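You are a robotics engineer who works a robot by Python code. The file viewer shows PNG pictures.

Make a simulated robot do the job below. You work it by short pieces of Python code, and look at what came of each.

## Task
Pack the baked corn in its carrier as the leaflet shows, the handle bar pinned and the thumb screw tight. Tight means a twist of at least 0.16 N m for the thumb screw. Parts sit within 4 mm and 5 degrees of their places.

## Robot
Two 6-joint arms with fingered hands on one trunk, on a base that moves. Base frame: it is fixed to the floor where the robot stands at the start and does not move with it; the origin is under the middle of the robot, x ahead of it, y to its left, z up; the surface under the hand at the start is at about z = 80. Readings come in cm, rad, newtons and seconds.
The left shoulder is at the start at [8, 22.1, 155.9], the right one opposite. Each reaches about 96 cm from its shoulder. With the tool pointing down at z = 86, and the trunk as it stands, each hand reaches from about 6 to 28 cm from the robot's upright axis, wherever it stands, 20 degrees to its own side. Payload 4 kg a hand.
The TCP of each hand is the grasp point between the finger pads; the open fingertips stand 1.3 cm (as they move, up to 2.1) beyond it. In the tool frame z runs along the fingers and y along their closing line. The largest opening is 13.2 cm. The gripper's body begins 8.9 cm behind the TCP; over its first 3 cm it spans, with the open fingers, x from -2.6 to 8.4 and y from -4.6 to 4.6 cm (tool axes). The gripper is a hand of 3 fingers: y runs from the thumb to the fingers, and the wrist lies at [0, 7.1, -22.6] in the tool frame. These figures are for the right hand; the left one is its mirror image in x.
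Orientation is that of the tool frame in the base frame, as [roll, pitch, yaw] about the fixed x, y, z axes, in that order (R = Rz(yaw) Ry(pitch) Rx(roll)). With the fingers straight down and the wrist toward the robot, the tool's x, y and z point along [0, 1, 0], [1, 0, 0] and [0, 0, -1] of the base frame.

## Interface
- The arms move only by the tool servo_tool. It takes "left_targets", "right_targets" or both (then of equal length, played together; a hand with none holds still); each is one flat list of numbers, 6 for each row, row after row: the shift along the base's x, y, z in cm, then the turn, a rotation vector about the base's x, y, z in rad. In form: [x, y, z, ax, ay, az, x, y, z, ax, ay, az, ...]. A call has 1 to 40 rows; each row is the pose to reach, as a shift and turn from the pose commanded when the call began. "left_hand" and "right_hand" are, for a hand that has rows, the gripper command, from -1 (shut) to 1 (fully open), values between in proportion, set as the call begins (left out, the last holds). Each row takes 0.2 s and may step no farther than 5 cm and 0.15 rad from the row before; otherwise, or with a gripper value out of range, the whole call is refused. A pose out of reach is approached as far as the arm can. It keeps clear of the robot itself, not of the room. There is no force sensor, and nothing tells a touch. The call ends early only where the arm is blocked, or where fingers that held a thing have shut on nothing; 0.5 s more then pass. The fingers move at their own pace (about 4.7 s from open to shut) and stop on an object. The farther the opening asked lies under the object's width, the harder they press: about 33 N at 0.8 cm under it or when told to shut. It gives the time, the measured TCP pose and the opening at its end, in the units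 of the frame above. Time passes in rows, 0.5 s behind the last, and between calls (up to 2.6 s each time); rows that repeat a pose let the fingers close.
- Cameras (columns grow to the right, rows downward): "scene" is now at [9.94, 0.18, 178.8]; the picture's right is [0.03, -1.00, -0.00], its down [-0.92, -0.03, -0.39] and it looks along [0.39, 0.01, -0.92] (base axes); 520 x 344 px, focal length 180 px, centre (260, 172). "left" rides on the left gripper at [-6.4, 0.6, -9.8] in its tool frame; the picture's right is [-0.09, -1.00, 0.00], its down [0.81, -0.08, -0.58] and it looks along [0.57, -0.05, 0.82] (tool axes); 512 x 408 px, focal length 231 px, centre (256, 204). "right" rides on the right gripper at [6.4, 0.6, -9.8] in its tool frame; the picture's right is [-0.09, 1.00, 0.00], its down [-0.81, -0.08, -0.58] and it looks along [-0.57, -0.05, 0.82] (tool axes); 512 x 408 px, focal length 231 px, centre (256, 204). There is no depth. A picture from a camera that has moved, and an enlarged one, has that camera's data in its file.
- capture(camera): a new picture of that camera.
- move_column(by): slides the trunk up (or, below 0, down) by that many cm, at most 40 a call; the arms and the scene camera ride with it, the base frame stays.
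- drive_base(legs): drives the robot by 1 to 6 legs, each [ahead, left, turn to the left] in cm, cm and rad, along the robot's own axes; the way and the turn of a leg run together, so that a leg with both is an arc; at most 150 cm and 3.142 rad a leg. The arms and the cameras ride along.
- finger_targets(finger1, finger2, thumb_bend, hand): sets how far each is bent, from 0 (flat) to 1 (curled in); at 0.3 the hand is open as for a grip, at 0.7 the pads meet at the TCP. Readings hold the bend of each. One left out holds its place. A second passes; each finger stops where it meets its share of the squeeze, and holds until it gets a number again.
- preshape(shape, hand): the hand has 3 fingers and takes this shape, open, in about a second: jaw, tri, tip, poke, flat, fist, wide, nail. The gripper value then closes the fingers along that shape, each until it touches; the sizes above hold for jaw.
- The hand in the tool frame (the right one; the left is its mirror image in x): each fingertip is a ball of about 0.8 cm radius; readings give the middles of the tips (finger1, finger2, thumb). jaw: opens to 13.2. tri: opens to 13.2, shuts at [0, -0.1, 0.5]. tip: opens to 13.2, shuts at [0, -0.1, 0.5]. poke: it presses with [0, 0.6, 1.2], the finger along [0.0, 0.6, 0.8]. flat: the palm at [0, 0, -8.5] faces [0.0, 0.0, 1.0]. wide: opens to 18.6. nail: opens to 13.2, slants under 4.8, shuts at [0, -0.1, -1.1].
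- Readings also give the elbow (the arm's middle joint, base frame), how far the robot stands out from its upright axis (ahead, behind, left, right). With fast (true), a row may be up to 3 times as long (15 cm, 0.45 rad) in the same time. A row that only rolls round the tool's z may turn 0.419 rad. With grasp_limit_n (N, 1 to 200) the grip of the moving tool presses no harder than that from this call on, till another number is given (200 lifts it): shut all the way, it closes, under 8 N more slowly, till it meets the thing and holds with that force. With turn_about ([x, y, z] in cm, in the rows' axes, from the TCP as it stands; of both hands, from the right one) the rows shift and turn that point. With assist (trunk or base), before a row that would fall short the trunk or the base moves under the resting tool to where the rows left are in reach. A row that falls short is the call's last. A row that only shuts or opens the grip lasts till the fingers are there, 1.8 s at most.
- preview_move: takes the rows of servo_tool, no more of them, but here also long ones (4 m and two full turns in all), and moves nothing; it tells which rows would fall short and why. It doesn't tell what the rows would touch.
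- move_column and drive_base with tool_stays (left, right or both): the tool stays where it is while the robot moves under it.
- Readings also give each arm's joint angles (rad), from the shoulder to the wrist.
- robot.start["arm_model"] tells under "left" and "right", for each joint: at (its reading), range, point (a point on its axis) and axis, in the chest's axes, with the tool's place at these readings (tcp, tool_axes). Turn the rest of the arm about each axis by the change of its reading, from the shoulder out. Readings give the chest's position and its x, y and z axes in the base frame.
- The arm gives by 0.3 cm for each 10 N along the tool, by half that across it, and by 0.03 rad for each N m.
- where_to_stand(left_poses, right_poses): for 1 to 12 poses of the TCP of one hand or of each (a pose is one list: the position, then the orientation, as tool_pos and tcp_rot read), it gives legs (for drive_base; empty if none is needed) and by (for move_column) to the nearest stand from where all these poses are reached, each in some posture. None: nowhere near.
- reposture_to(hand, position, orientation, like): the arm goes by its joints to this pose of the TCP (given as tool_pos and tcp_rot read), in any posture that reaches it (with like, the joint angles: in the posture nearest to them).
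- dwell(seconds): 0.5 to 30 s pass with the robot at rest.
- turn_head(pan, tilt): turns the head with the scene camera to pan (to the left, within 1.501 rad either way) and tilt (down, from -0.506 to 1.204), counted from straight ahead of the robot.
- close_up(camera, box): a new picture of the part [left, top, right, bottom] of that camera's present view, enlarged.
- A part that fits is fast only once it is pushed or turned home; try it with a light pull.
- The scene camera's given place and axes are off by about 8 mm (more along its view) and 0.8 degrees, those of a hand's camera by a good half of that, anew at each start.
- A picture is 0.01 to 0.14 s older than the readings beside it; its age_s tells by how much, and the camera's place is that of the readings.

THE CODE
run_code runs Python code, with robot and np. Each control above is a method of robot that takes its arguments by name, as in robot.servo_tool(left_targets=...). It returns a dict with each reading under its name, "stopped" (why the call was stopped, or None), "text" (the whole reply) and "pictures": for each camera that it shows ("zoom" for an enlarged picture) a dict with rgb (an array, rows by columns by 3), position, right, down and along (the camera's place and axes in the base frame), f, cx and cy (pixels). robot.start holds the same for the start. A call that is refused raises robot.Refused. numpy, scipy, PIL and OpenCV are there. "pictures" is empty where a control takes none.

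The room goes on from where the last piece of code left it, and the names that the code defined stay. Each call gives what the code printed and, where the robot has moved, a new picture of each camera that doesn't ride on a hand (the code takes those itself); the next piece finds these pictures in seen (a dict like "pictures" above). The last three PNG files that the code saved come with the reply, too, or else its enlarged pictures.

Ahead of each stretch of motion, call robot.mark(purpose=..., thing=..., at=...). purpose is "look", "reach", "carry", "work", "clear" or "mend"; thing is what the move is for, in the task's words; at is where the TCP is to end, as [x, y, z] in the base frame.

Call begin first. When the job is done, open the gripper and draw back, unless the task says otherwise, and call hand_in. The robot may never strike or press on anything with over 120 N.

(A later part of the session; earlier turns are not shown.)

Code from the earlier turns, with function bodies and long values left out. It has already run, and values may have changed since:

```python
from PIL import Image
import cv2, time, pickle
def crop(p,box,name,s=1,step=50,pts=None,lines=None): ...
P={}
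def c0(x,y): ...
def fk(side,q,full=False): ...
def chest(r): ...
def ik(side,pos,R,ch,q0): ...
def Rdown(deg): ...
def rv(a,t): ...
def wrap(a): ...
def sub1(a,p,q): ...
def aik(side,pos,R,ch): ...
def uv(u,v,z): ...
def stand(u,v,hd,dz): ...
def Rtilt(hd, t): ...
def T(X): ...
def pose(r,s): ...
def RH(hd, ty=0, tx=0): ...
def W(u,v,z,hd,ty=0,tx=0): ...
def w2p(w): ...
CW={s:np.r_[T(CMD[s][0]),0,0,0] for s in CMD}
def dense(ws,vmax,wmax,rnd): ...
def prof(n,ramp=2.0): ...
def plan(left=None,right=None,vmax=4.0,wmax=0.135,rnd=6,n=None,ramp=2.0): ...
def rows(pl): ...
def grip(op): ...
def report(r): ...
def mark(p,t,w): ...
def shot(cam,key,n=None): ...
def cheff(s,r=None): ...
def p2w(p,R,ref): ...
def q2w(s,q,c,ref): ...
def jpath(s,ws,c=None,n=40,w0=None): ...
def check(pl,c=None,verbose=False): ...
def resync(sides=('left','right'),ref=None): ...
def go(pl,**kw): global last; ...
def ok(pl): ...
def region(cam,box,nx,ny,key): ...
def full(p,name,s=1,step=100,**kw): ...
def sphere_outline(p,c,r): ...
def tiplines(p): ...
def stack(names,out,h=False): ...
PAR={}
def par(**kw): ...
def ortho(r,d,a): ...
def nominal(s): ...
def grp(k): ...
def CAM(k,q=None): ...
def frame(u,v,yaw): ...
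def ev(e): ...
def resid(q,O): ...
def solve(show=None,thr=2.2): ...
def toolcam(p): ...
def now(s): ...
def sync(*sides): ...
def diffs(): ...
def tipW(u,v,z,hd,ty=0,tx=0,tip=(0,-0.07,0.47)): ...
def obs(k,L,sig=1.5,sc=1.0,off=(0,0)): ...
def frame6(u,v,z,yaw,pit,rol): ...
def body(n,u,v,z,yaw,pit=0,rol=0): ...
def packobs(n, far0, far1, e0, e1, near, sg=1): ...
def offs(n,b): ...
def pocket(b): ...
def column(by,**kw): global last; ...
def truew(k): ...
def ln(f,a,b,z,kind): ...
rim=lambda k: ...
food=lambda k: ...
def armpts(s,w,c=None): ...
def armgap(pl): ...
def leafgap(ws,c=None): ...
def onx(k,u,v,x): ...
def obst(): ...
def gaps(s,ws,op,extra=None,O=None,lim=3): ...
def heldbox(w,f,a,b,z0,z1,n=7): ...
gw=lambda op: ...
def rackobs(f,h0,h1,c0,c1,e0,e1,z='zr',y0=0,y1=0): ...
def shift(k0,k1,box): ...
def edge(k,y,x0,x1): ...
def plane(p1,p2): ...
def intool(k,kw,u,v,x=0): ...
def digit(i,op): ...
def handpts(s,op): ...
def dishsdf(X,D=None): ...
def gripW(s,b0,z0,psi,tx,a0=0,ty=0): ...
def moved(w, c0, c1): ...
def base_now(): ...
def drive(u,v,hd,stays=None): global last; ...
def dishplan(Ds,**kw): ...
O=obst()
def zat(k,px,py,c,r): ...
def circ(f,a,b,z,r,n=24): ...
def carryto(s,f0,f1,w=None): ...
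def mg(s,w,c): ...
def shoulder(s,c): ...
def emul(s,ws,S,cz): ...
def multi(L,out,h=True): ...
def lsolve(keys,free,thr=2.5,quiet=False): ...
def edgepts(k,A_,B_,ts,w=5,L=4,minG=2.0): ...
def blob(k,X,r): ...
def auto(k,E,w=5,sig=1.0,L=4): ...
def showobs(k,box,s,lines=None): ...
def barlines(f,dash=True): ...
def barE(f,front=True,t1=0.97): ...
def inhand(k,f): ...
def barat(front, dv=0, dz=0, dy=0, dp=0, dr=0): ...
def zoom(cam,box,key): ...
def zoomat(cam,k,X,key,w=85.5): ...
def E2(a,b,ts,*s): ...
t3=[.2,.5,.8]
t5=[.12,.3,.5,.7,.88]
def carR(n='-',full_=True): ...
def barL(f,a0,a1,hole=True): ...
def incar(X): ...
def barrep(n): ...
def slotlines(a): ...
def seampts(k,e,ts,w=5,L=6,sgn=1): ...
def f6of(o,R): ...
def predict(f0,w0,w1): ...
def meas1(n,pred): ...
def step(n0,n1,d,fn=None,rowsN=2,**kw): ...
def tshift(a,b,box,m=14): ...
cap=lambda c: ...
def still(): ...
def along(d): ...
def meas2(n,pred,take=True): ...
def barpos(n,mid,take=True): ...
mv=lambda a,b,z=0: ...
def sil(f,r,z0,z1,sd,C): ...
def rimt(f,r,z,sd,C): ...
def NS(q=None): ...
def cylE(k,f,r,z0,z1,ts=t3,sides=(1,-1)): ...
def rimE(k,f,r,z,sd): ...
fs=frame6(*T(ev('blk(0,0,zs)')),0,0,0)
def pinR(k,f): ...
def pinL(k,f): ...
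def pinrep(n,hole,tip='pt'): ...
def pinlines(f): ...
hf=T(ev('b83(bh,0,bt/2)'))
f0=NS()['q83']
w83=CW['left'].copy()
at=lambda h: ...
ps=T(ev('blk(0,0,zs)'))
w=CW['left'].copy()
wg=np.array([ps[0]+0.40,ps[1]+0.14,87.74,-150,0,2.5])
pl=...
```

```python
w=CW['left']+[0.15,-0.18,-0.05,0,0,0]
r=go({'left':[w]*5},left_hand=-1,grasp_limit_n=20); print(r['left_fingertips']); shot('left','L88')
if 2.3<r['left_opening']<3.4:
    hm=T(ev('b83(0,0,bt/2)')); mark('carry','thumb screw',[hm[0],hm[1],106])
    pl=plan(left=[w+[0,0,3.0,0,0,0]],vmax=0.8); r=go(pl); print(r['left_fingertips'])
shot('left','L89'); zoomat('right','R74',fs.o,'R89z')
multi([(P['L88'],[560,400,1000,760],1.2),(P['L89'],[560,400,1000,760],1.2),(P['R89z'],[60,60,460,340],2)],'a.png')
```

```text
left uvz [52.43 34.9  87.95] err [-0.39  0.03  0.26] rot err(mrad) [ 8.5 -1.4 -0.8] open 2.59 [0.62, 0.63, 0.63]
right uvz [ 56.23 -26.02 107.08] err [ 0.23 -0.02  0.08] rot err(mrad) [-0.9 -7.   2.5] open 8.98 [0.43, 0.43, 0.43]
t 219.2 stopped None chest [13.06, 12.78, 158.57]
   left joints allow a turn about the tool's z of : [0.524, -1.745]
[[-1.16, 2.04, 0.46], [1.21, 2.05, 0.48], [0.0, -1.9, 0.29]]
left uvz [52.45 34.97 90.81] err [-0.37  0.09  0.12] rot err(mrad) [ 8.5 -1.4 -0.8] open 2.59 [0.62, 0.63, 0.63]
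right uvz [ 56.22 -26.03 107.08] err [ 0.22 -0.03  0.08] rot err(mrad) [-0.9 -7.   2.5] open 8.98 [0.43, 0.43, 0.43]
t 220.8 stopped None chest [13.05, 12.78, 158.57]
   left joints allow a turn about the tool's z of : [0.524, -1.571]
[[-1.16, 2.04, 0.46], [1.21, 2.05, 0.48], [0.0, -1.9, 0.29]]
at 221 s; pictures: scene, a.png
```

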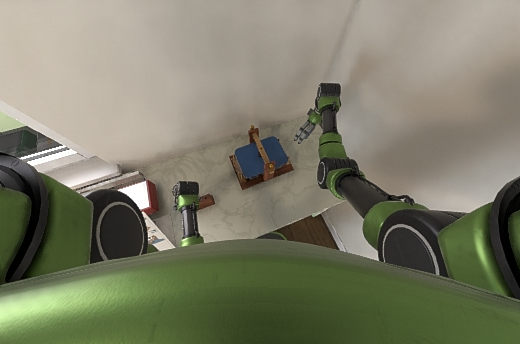

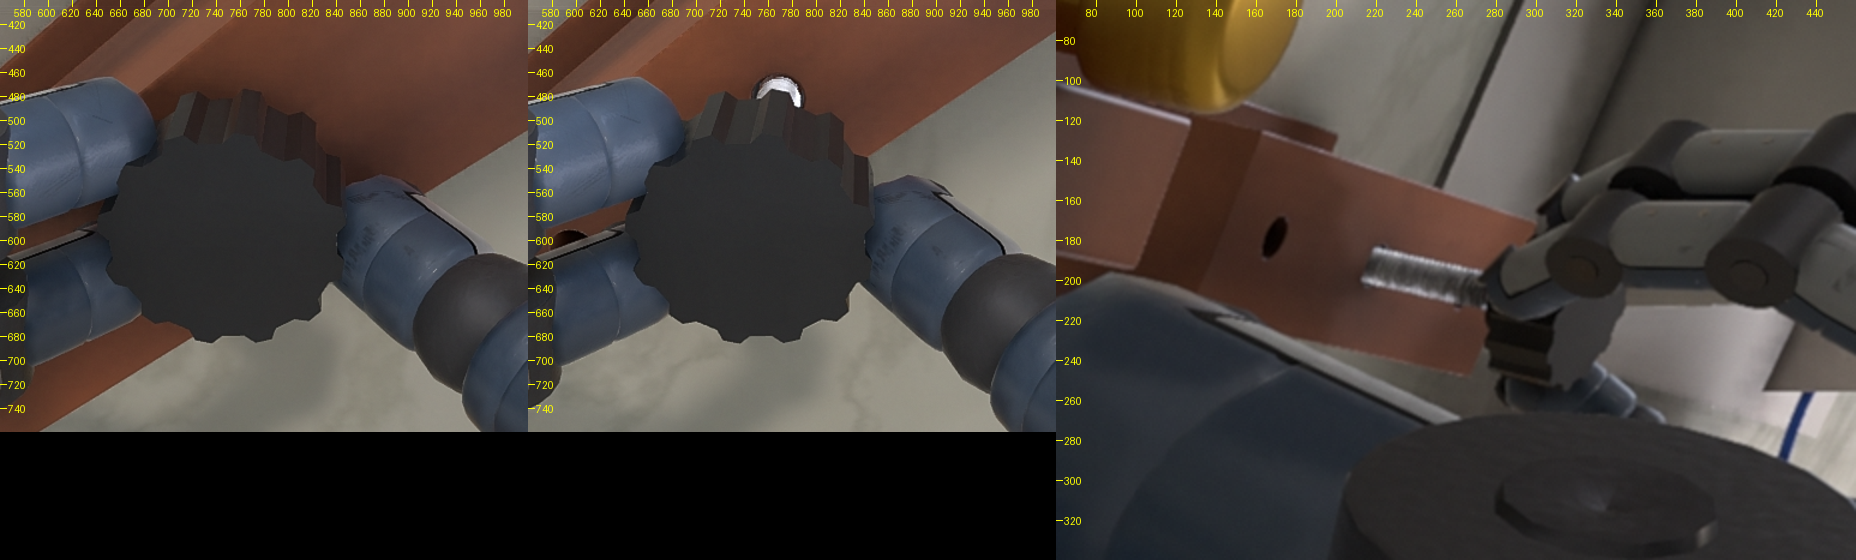

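```python
w=CW['left'].copy(); O.pop('screw',0); HS=np.array([[0,0,z,0.45] for z in np.arange(1,7.6,0.5)])
wh=np.array([hm[0]+0.47,hm[1]+0.05,107.6,-138,0,2.5])
pl=plan(left=[w+[0,0,6.5,0,0,0],np.array([54.5,26,103,-147,0,2.5]),np.array([60.5,3,108.2,-141,0,2.5]),wh],vmax=2.6,wmax=0.1,rnd=3,ramp=4)
gaps('left',pl['left'][3:],2.6,extra=HS,O={k:v for k,v in O.items() if k!='blk'}); print(armgap(pl)); print(np.round(pl['left'][:5]-w,2))
if ok(pl) and armgap(pl).min()>1.5:
    r=go(pl); print(r['left_fingertips'])
    shot('left','L90'); shot('right','R90'); obs('L90',[]); obs('R90',[])
    zoomat('right','R90',uv(63,-7.3,101),'R90z',100); zoom('left',[205,120,305,199.7],'L90z')
    Image.fromarray(P['L90']['rgb']).save('a.png'); multi([(P['R90z'],[0,0,512,408],1.9),(P['L90z'],[80,0,440,408],1.9)],'b.png')
    region('scene',[240,125,34],2,2,'S90car'); Image.fromarray(P['S90car']['rgb']).save('c.png')
```

```text
left gaps {'bar': (1.31, 21, [0.0, 0.0, 7.5])}
[29.9 29.9 29.9 29.9 30.1 30.2 30.2 30.2 30.2 29.4 27.7 25.9 24.  22.2 20.4 18.6 16.8 15.  13.2 11.5  9.9  8.8  8.1  7.9]
[[ 0.    0.    0.32  0.    0.    0.  ]
 [ 0.    0.    1.29  0.    0.    0.  ]
 [ 0.    0.    2.91  0.    0.    0.  ]
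 [ 0.04 -0.22  5.15  0.07  0.    0.  ]
 [ 0.29 -1.51  7.34  0.51  0.    0.  ]]
left 24 rows; min margin 0.05 min reach 8.8 max dq 0.10 end q [-0.49  0.54  0.    1.21 -0.66 -1.91 -1.4 ]
left uvz [ 63.16  -7.16 107.78] err [-0.38  0.08  0.18] rot err(mrad) [ 6.  -7.4  1.8] open 2.59 [0.63, 0.64, 0.63]
right uvz [ 56.23 -26.24 106.94] err [ 0.23 -0.24 -0.06] rot err(mrad) [ 1.  -6.1  2.5] open 8.98 [0.43, 0.43, 0.43]
t 227.1 stopped None chest [13.18, 12.55, 158.66]
   left joints allow a turn about the tool's z of : [1.571, -0.175]
[[-1.19, 1.95, 0.42], [1.29, 1.9, 0.39], [0.06, -1.97, 0.41]]
at 227 s; pictures: scene, a.png, b.png, c.png
```

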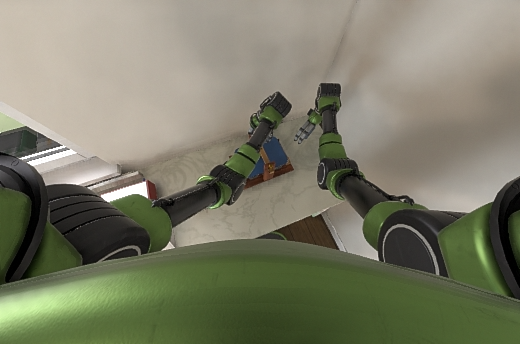

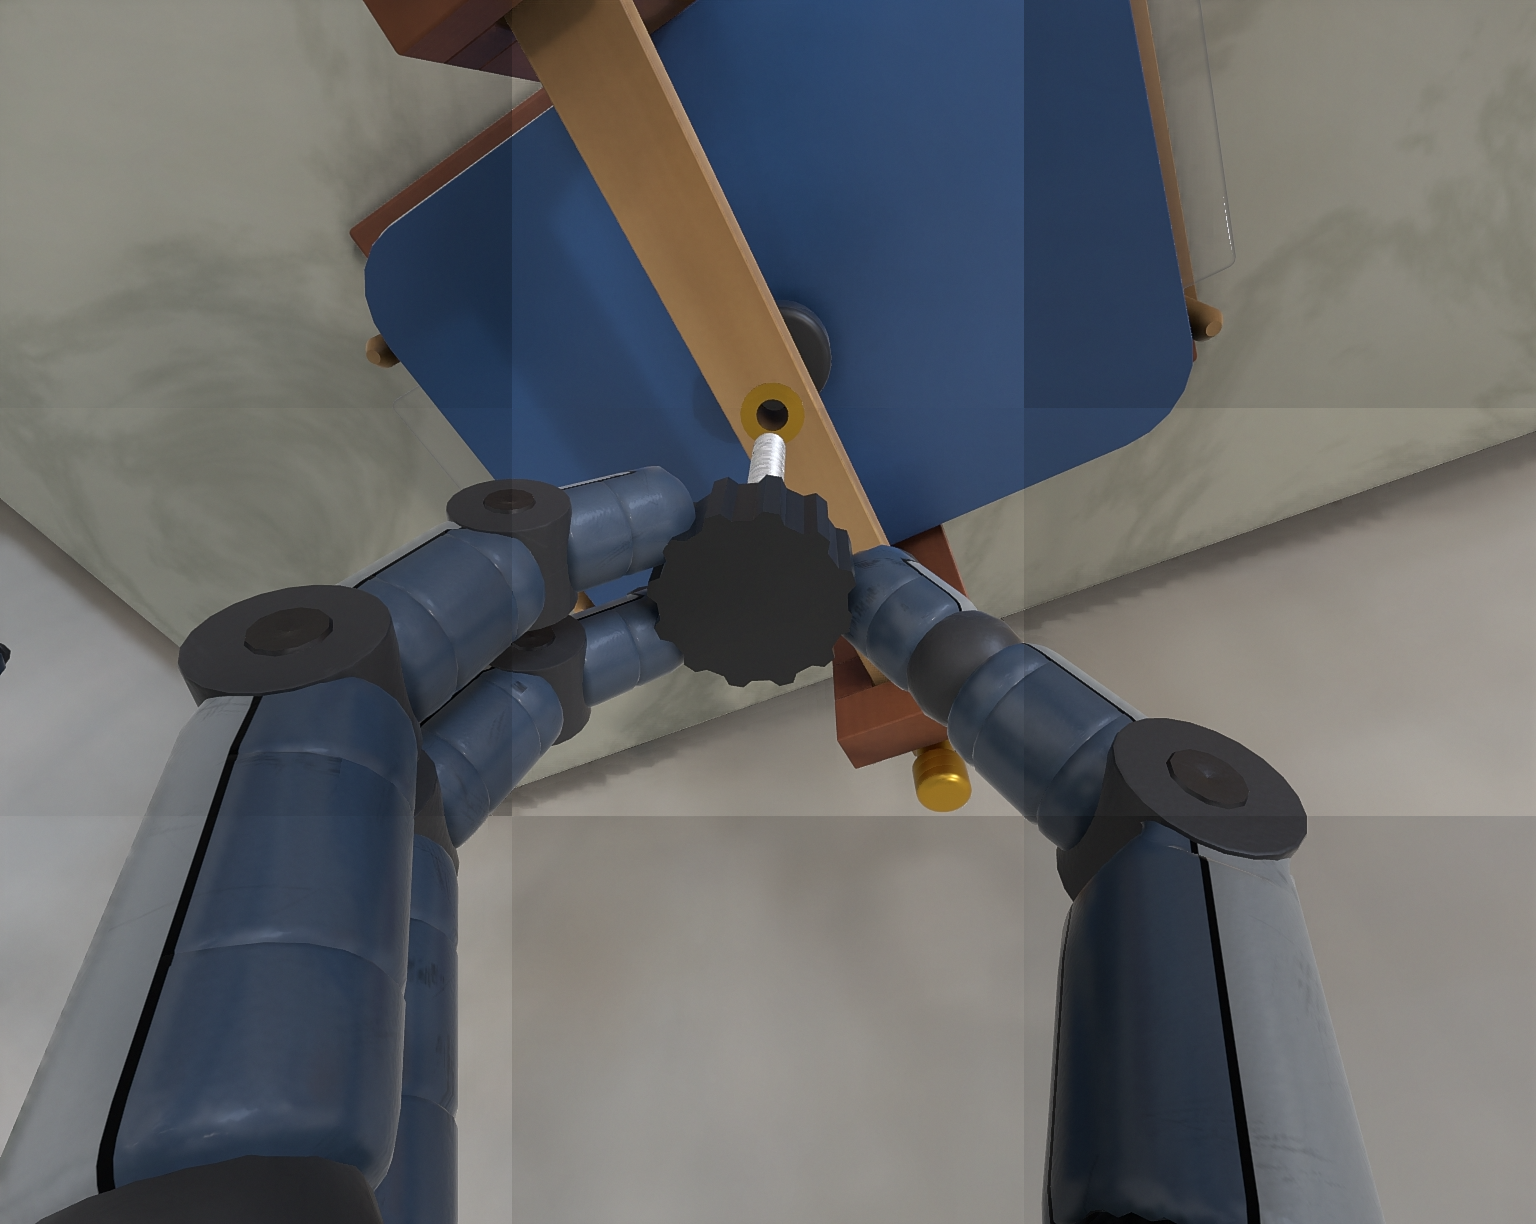

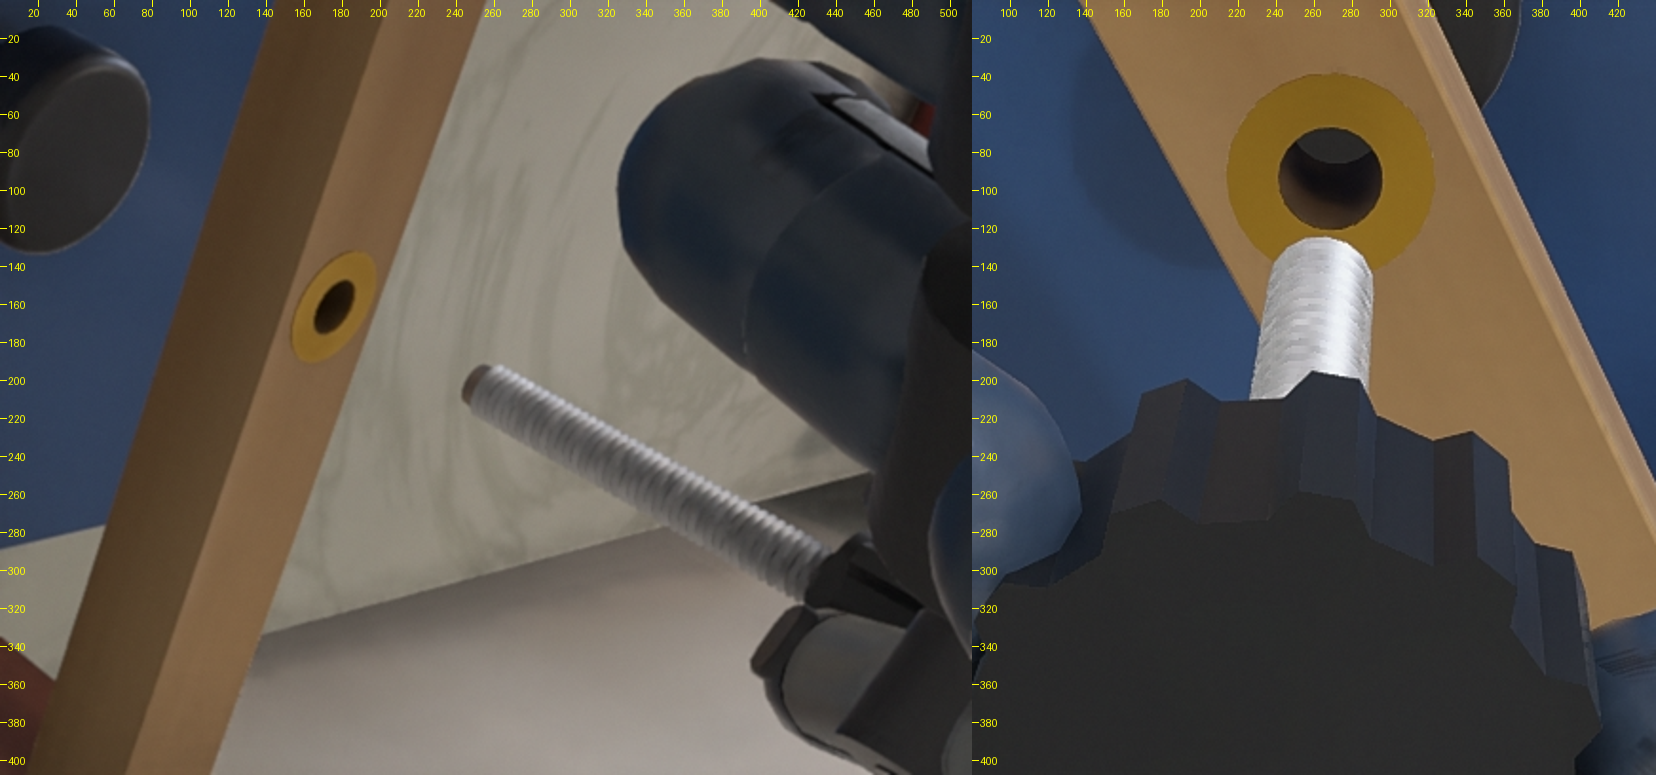

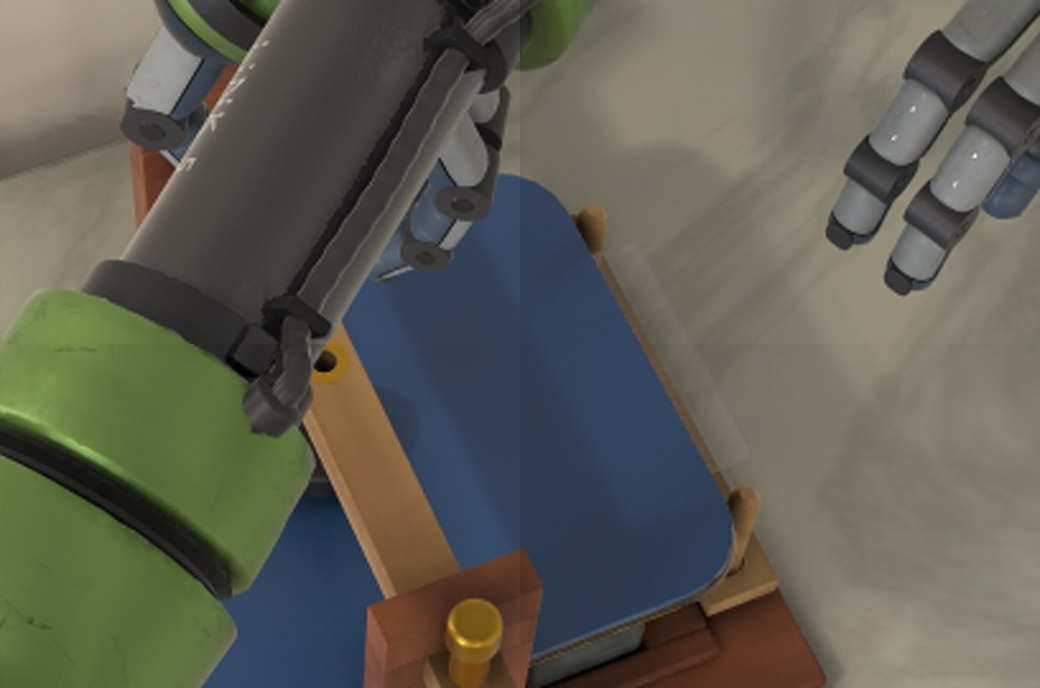

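```python
par(tr=(0.4,0.02),tl=(6.9,0.5),tc=(0.22,0.05))
body('b90',(PAR['b83_u'],0.05),(PAR['b83_v'],0.05),(PAR['b83_z'],0.01),(PAR['b83_y'],0.2),(0,0.02),(0,0.1))
obs('L90',[('car(-Ai,-wb,zu)',397,54),('car(A,-wb,zu)',856,769),('car(Ai,-wb,zu)',837,740),('car(-da,-db,zd)',373,356),('car(da,db,zd)',1213,328),('car(-A,-B,zb)',349,232)],1.5)
obs('L90z',[('b90(0,0,bt/2)',1330.5,178)],0.7,1.9,(80-972/1.9,0)); obs('R90z',[('b90(0,0,bt/2)',334,307)],0.7,1.9)
CARR=[E2('car(-A,-wb,96)','car(-A,-wb,85)',t3),E2('car(A,wb,zu)','car(A,-wb,zu)',[.1,.9]),E2('car(A,wb,zu)','car(Ai,wb,zu)',t3),E2('car(A,-wb,96)','car(A,-wb,90)',t3),E2('car(Ai,wb,zu)','car(Ai,wb,98.6)',t3)]
auto('R90',CARR)
body('s90',63.07,-7.28,107.7,(0,0.01),0,0)
obs('R90z',[('s90(0,0,-tl)',474,383,1.5)],1,1.9); obs('L90',[('s90(0,0,0)',753,604,3)]); obs('L90z',[('s90(0,0,-tl+tc)',1322,286,2)],1.0,1.9,(80-972/1.9,0))
K=['R90z','R90','L90z','L90']; lsolve(K,'^(s90|b90|tl)')
scrR=lambda k,f,a='-tl+.4',b='-2.6':cylE(k,f,'tr',b,a,t5)
scrL=lambda k,f:cylE(k,f,'tr','-tl+2.2','-tl+.4',t3)+rimE(k,f,'tr','-tl+tc',1)
auto('R90z',scrR('R90z','s90'),4); auto('L90z',scrL('L90z','s90'),4,L=2); lsolve(K,'^(s90|b90|tl|tr)')
pinrep('s90','b90(0,0,bt/2)','tl'); barrep('b90'); print(truew('L90'),CW['left'])
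def scrlines(f): q=PAR; return [circ(f,0,0,z,r) for z,r in ((0,1.72),(-1.2,1.72),(-q['tl']+q['tc'],q['tr']),(-q['tl'],.3))]
Ls=scrlines(NS()['s90'])+barlines(NS()['b90'])
multi([showobs('R90z',[0,0,512,408],1.9,Ls),showobs('L90z',[80,0,440,408],1.9,Ls)],'a.png')
```

```text
rms 0.27
tl=6.93(0.47); b90_u=63.07(0.02); b90_v=-7.31(0.02); b90_z=97.45(0.01); b90_y=-0.03(0.20); b90_p=-0.00(0.02); b90_r=0.00(0.10); s90_u=63.09(0.28); s90_v=-7.34(0.19); s90_z=107.73(0.48); s90_y=-0.00(0.01); s90_p=0.71(2.43); s90_r=0.78(1.64)
rms 0.67
  big R90z sil(s90,tr,-2.6,-tl+.4,1,(41.56, -46.31, 115.25)) [3.25 0.  ]
  big R90z sil(s90,tr,-2.6,-tl+.4,-1,(41.56, -46.31, 115.25)) [-3.06  0.  ]
tr=0.39(0.01); tl=6.85(0.12); b90_u=63.07(0.02); b90_v=-7.31(0.02); b90_z=97.45(0.01); b90_y=-0.03(0.20); b90_p=-0.00(0.02); b90_r=0.00(0.10); s90_u=63.12(0.04); s90_v=-7.36(0.05); s90_z=107.68(0.11); s90_y=-0.00(0.01); s90_p=1.10(0.42); s90_r=0.94(0.47)
tip-hole [-0.08  0.06  2.5 ] top-hole [ 0.05 -0.05  9.34] tilt deg u,v [ 1.1  -0.94]
front [14.44 -0.08 -0.04] mid [-0.05  0.03 -0.04] rear [-14.53   0.15  -0.04] roll 0.00
[  63.07   -7.14  107.8  -137.75   -0.13    1.96] [  63.55   -7.23  107.6  -138.      0.      2.5 ]
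at 227 s; pictures: a.png
```

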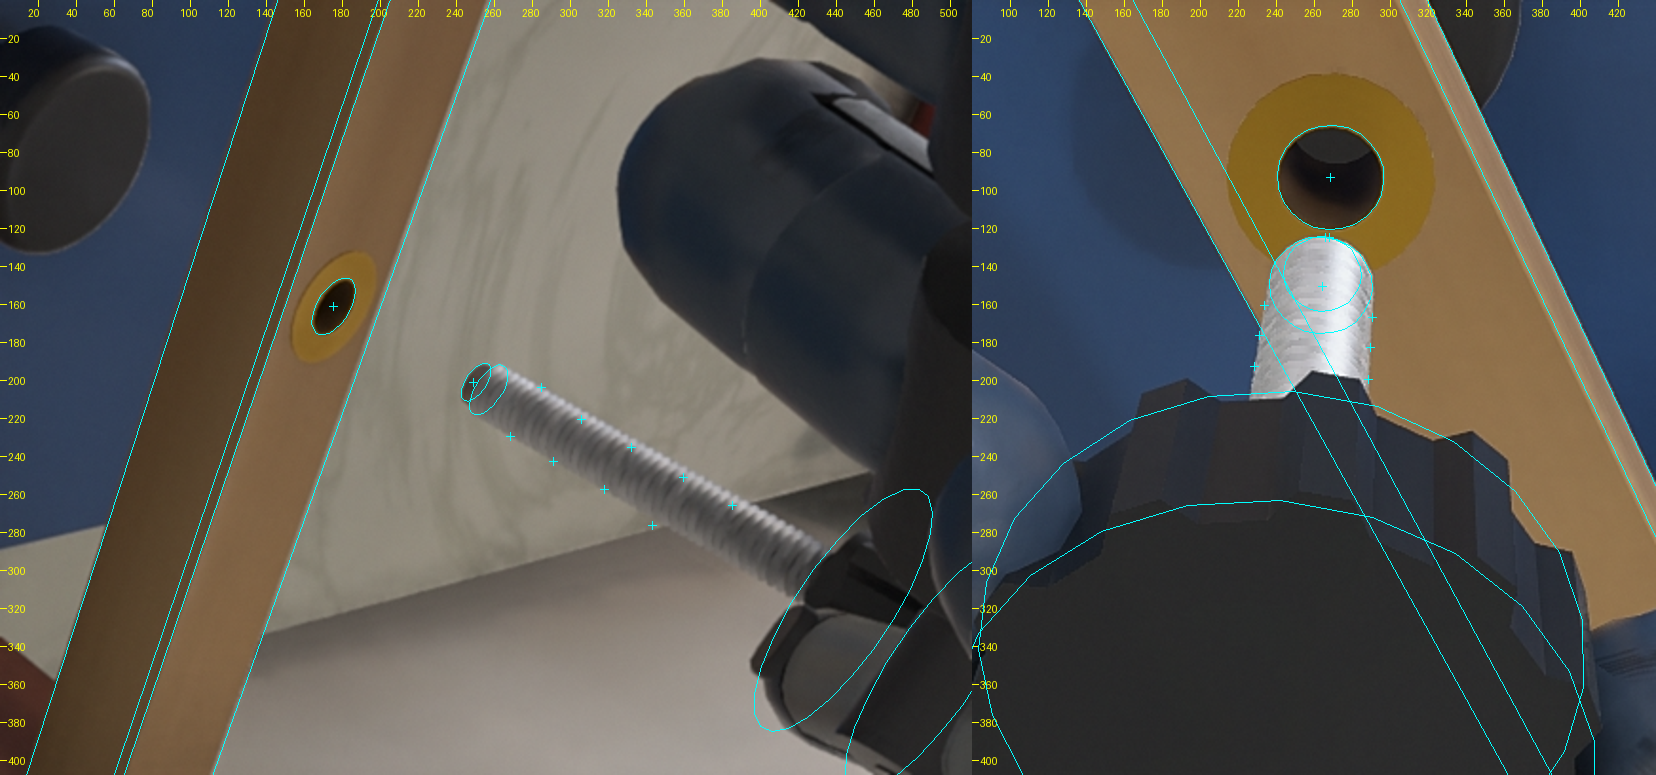

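```python
hm=T(ev('b90(0,0,bt/2)')); f0=NS()['s90']; w90=CW['left'].copy(); TL=PAR['tl']
at=lambda h:carryto('left',f0,frame6(hm[0],hm[1],hm[2]+TL+h,0,0.2,0.2),w90)
pl=plan(left=[at(1.2),at(0.15)],vmax=0.8,wmax=0.018,rnd=1); print(np.round(pl['left'][-1]-w90,2))
def look(n,z=100):
    zoomat('right','R90',uv(63,-7.3,z),'R%dz'%n,85.5); zoom('left',[205,120,305,199.7],'L%dz'%n)
    multi([(P['R%dz'%n],[0,0,512,408],1.7),(P['L%dz'%n],[80,0,440,408],1.7)],'a.png')
if ok(pl):
    r=go(pl); print(r['left_fingertips']); look(91)
```

```text
[-0.05  0.05 -2.34  0.   -1.16  0.13]
left 5 rows; min margin 0.09 min reach 8.5 max dq 0.02 end q [-0.49  0.51  0.    1.19 -0.65 -1.86 -1.36]
left uvz [ 63.28  -7.16 105.51] err [-0.22  0.02  0.25] rot err(mrad) [ 4.6 -2.7  2.8] open 2.59 [0.63, 0.64, 0.63]
right uvz [ 56.23 -26.25 106.92] err [ 0.23 -0.25 -0.08] rot err(mrad) [ 1.  -6.1  2.5] open 8.98 [0.43, 0.43, 0.43]
t 228.5 stopped None chest [13.19, 12.53, 158.66]
   left joints allow a turn about the tool's z of : [1.571, -0.175]
[[-1.19, 1.95, 0.42], [1.29, 1.9, 0.39], [0.06, -1.97, 0.41]]
at 228 s; pictures: scene, a.png
```

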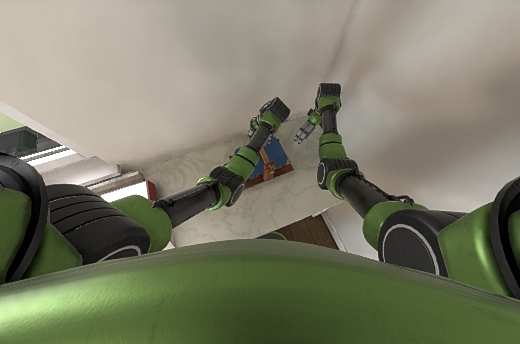

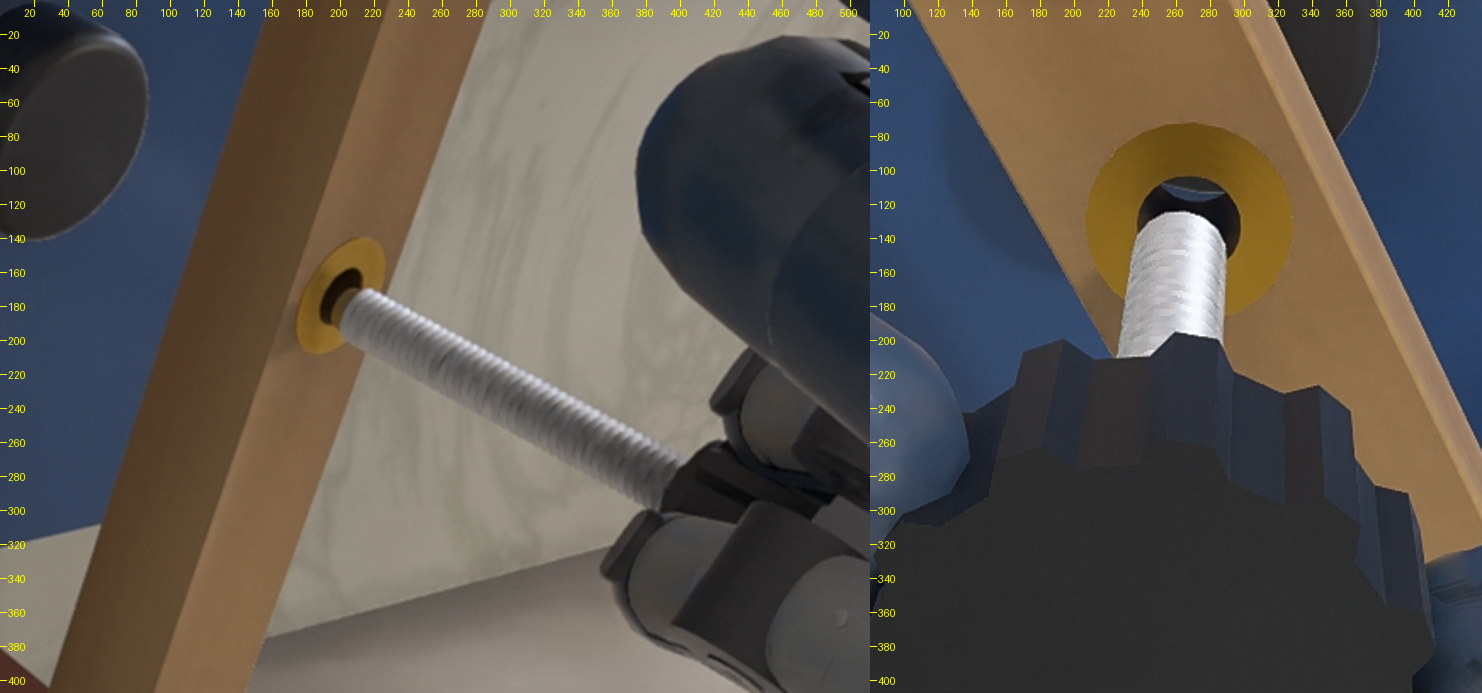

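```python
look(92,99.5)
print(TL,hm,w90,at(0.3),at(0),at(-1))
```

```text
6.8512208720592875 [63.07 -7.31 98.33] [  63.55   -7.23  107.6  -138.      0.      2.5 ] [  63.5    -7.18  105.41 -138.     -1.16    2.63] [  63.5    -7.18  105.11 -138.     -1.16    2.63] [  63.5    -7.18  104.11 -138.     -1.16    2.63]
at 228 s; pictures: a.png
```

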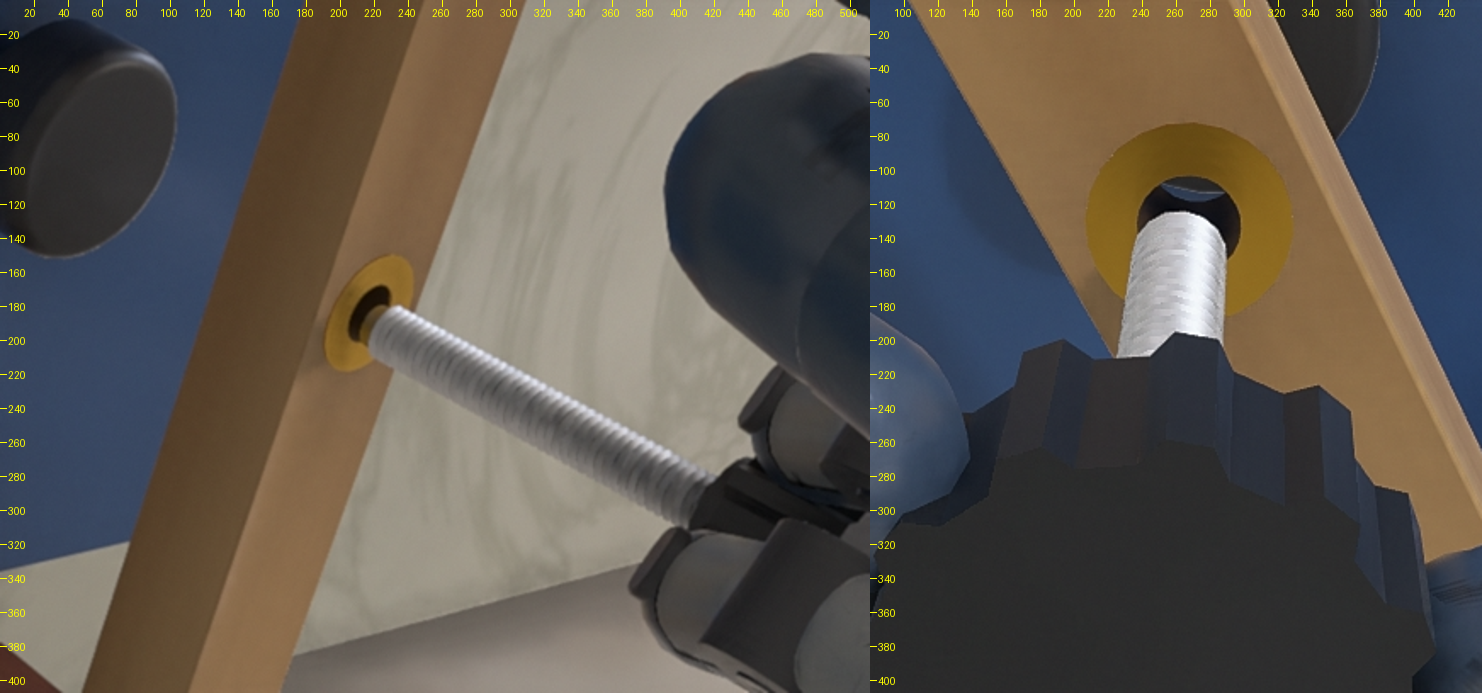

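```python
for k in ('R92z','L92z'):
    c=P[k]
    def pr(X):
        d=np.array(X)-np.array(c['position']); 
        return np.array([c['cx']+c['f']*d@np.array(c['right'])/(d@np.array(c['along'])), c['cy']+c['f']*d@np.array(c['down'])/(d@np.array(c['along']))])
    o=pr(uv(*hm))
    print(k,o,'du',pr(uv(hm[0]+0.1,hm[1],hm[2]))-o,'dv',pr(uv(hm[0],hm[1]+0.1,hm[2]))-o,'dz',pr(uv(hm[0],hm[1],hm[2]+0.1))-o, T(np.array(c['position'])))
multi([(P['R92z'],[170,130,290,240],6),(P['L92z'],[200,70,340,210],5)],'a.png')
```

```text
R92z [230.02 174.76] du [-1.38  3.85] dv [ 2.61 -0.31] dz [3.3  1.93] [ 52.62 -33.72 114.94]
L92z [268.55 125.8 ] du [3.08 5.76] dv [ 5.99 -2.9 ] dz [-0.25  2.57] [ 57.43  -3.69 115.19]
at 228 s; pictures: a.png
```

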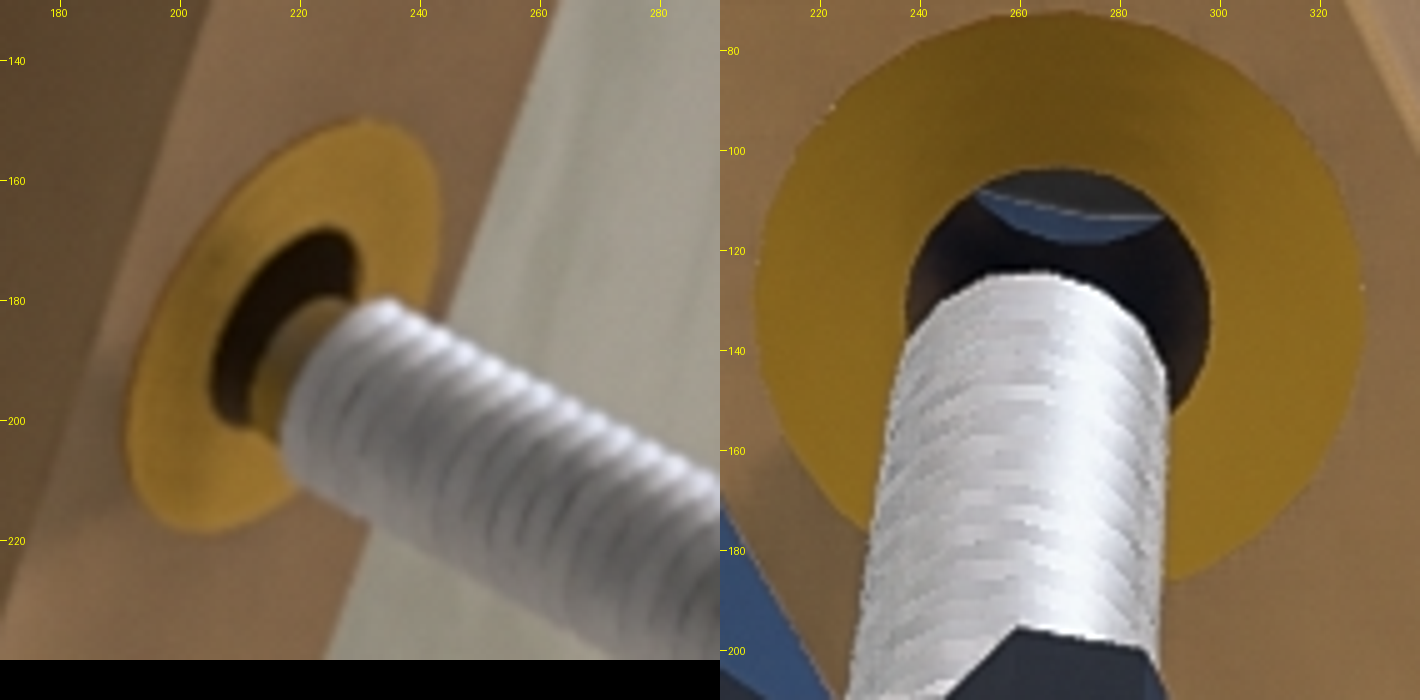

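```python
w=CW['left'].copy()
w1=w+np.array([-0.07,0.10,-0.15,0,0,0]); w2=w+np.array([-0.07,0.10,-0.65,0,0,0])
mark('work','thumb screw',w2)
r=go({'left':np.array([w1,(w1+w2)/2,w2])})
look(93,99.5)
```

```text
left uvz [ 63.11  -6.87 104.67] err [-0.32  0.21  0.06] rot err(mrad) [ 4.6 -2.7  2.8] open 2.59 [0.63, 0.64, 0.63]
right uvz [ 56.23 -26.24 106.93] err [ 0.23 -0.24 -0.07] rot err(mrad) [ 1.  -6.1  2.5] open 8.98 [0.43, 0.43, 0.43]
t 229.5 stopped None chest [13.18, 12.54, 158.66]
   left joints allow a turn about the tool's z of : [1.571, -0.349]
at 230 s; pictures: scene, a.png
```

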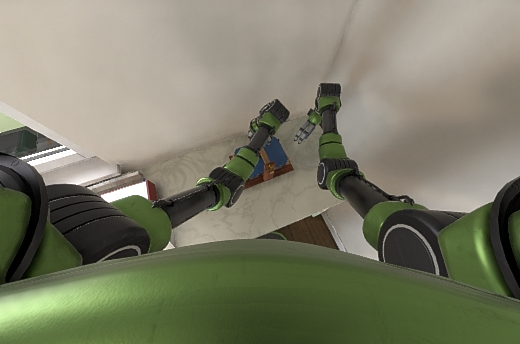

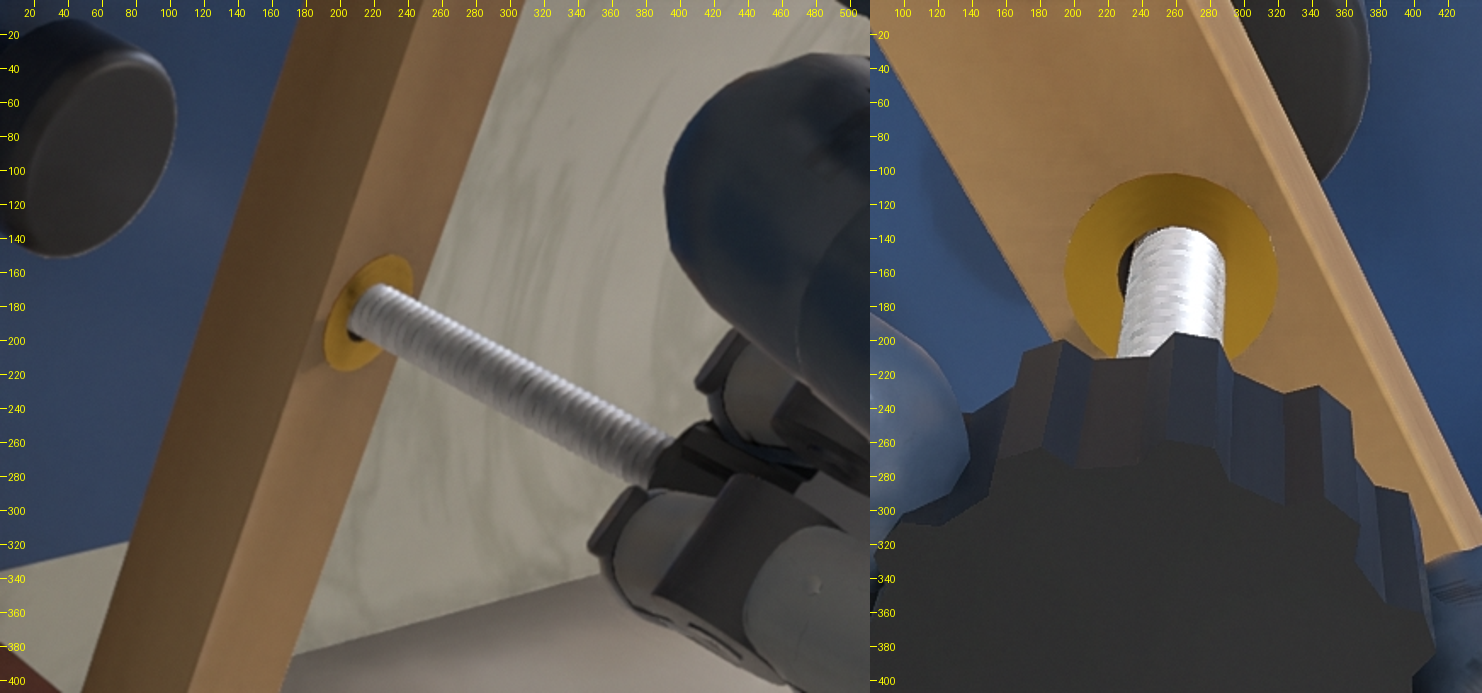

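```python
w=CW['left'].copy()
w2=w+np.array([0.0,-0.05,-0.6,0,0,0])
mark('work','thumb screw',w2)
r=go({'left':np.array([(w+w2)/2,w2])})
look(94,99.5)
print(tshift('R93z','R94z',[350,280,480,400]))
```

```text
left uvz [ 63.12  -7.05 104.14] err [-0.31  0.08  0.13] rot err(mrad) [ 3.6 -4.3  2.9] open 2.59 [0.63, 0.64, 0.63]
right uvz [ 56.23 -26.24 106.94] err [ 0.23 -0.24 -0.06] rot err(mrad) [ 1.  -6.1  2.5] open 8.98 [0.43, 0.43, 0.43]
t 230.6 stopped None chest [13.18, 12.54, 158.66]
   left joints allow a turn about the tool's z of : [1.571, -0.349]
Traceback (most recent call last):
  File "code164", line 6, in <module>
    print(tshift('R93z','R94z',[350,280,480,400]))
          ~~~~~~^^^^^^^^^^^^^^^^^^^^^^^^^^^^^^^^^
  File "code117", line 3, in tshift
    A_=g(a['rgb'])[y0:y1,x0:x1]; B_=g(b['rgb'])[max(y0-m,0):y1+m,max(x0-m,0):x1+m]; R=cv2.matchTemplate(B_,A_,cv2.TM_CCOEFF_NORMED); _,s,_,l=cv2.minMaxLoc(R)
         ~^^^^^^^
TypeError: string indices must be integers, not 'str'
at 231 s; pictures: scene, a.png
```

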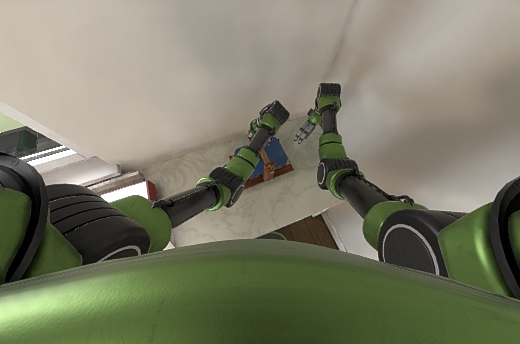

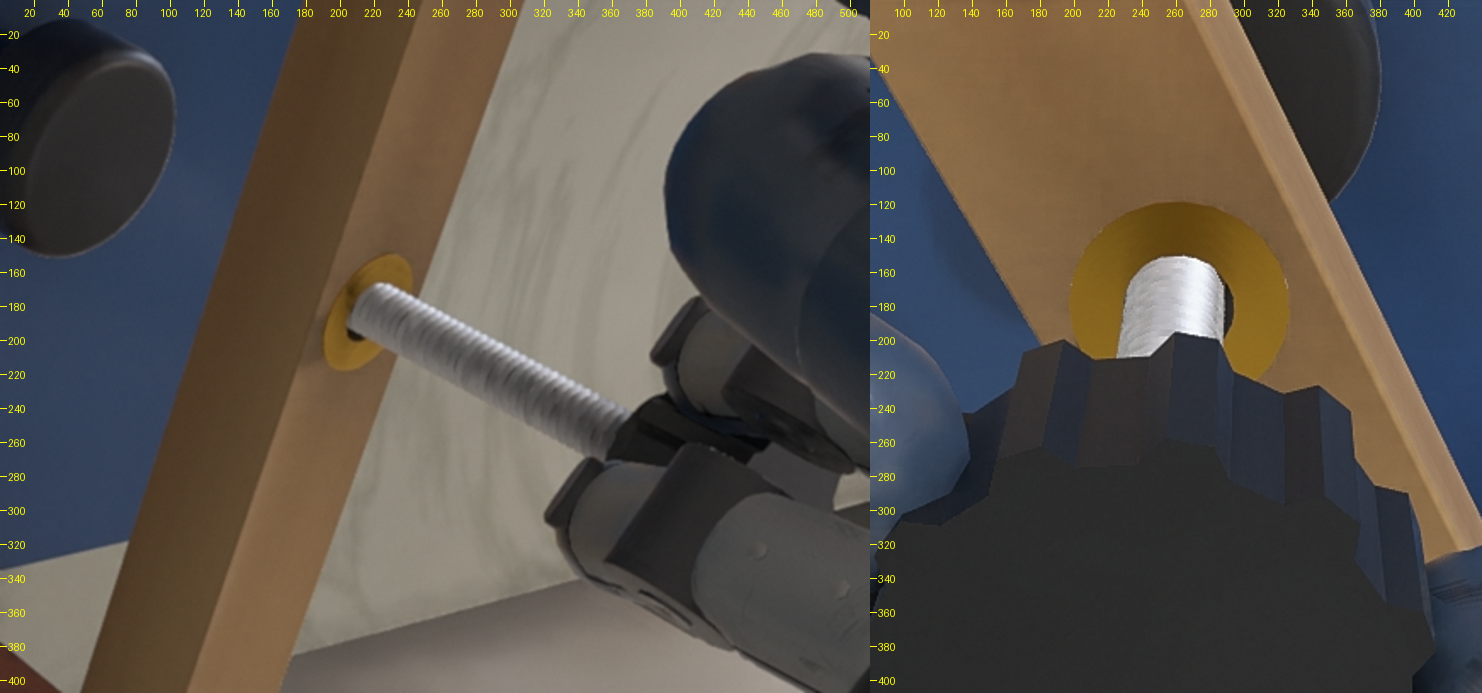

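```python
w=CW['left'].copy()
w2=w+np.array([0.05,0.01,-0.9,0,0,0])
mark('work','thumb screw',w2)
r=go({'left':np.array([w+(w2-w)*f for f in (0.35,0.7,1)])})
look(95,99.5)
print(tshift(P['R94z'],P['R95z'],[330,265,460,380]))
```

```text
left uvz [ 63.04  -6.93 103.36] err [-0.44  0.19  0.25] rot err(mrad) [ 4.6 -2.7  2.8] open 2.62 [0.63, 0.64, 0.63]
right uvz [ 56.23 -26.24 106.93] err [ 0.23 -0.24 -0.07] rot err(mrad) [ 1.  -6.1  2.5] open 8.98 [0.43, 0.43, 0.43]
t 231.6 stopped None chest [13.19, 12.54, 158.66]
   left joints allow a turn about the tool's z of : [1.571, -0.349]
(array([-14, -10]), 0.65)
at 232 s; pictures: scene, a.png
```

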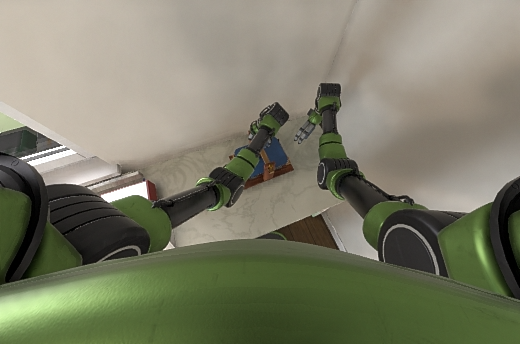

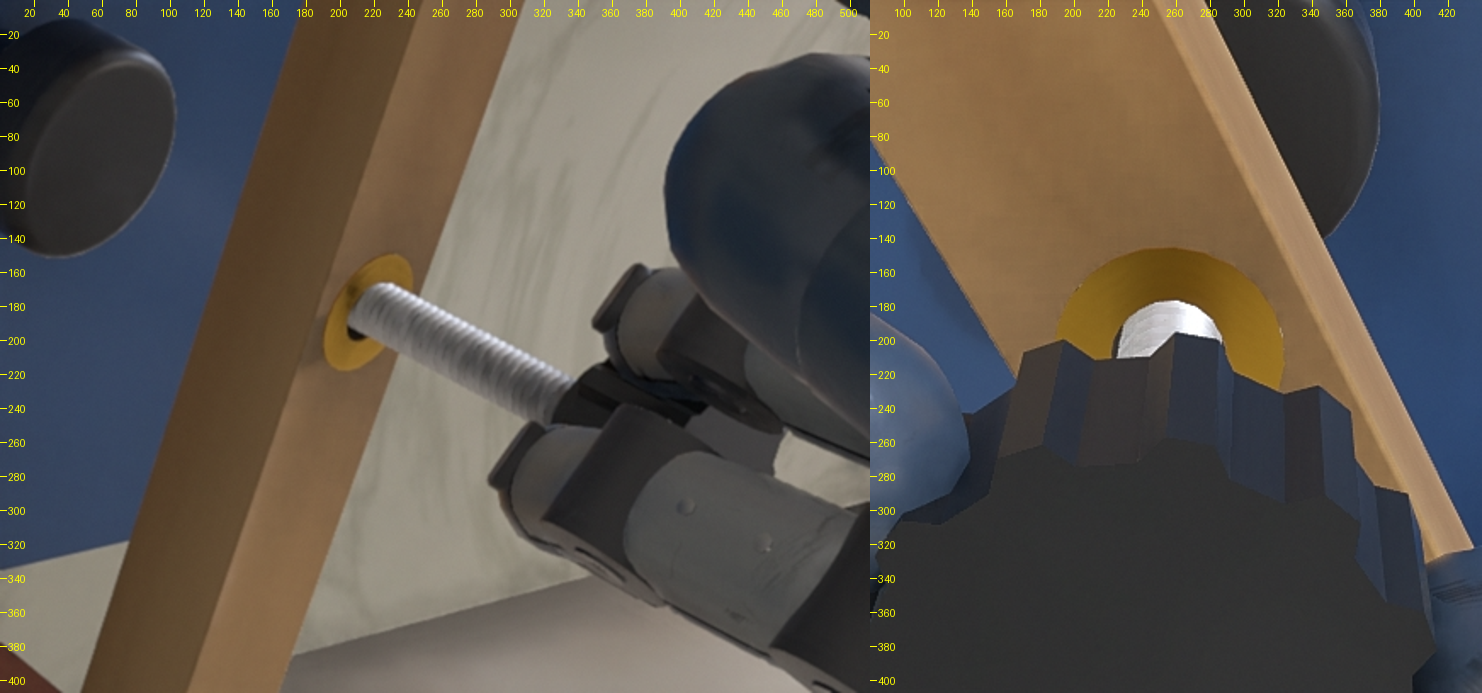

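```python
def ts(a,b,box,m=70):
    g=lambda x:cv2.cvtColor(np.asarray(x,np.uint8),cv2.COLOR_RGB2GRAY).astype(np.float32)
    x0,y0,x1,y1=box; A_=g(P[a]['rgb'])[y0:y1,x0:x1]; X0,Y0=max(x0-m,0),max(y0-m,0); B_=g(P[b]['rgb'])[Y0:y1+m,X0:x1+m]
    R_=cv2.matchTemplate(B_,A_,cv2.TM_CCOEFF_NORMED); _,s,_,l=cv2.minMaxLoc(R_)
    def sub(a,b,c): 
        d=a-2*b+c; return 0 if d==0 else 0.5*(a-c)/d
    dx=sub(*R_[l[1],l[0]-1:l[0]+2]) if 0<l[0]<R_.shape[1]-1 else 0; dy=sub(*R_[l[1]-1:l[1]+2,l[0]]) if 0<l[1]<R_.shape[0]-1 else 0
    return np.round([l[0]+dx+X0-x0,l[1]+dy+Y0-y0],1),round(s,2)
w=CW['left'].copy()
w2=w+np.array([0.07,-0.04,-0.9,0,0,0])
mark('work','thumb screw',w2)
r=go({'left':np.array([w+(w2-w)*f for f in (0.35,0.7,1)])})
look(96,99.5)
print(ts('R92z','R93z',[365,300,430,370]),ts('R93z','R94z',[340,280,405,345]),ts('R94z','R95z',[315,265,380,330]),ts('R95z','R96z',[282,243,345,308]))
```

```text
left uvz [ 63.16  -7.07 102.26] err [-0.39  0.09  0.05] rot err(mrad) [ 4.6 -2.7  2.8] open 2.6 [0.63, 0.64, 0.63]
right uvz [ 56.22 -26.23 106.94] err [ 0.22 -0.23 -0.06] rot err(mrad) [ 1.  -6.1  2.5] open 8.98 [0.43, 0.43, 0.43]
t 232.8 stopped None chest [13.18, 12.55, 158.66]
   left joints allow a turn about the tool's z of : [1.571, -0.524]
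(array([-24.4, -24.4], dtype=float32), 0.95) (array([-25.7, -16.8], dtype=float32), 0.97) (array([-33.1, -21.7], dtype=float32), 0.97) (array([-40.7, -15.1], dtype=float32), 0.98)
at 233 s; pictures: scene, a.png
```

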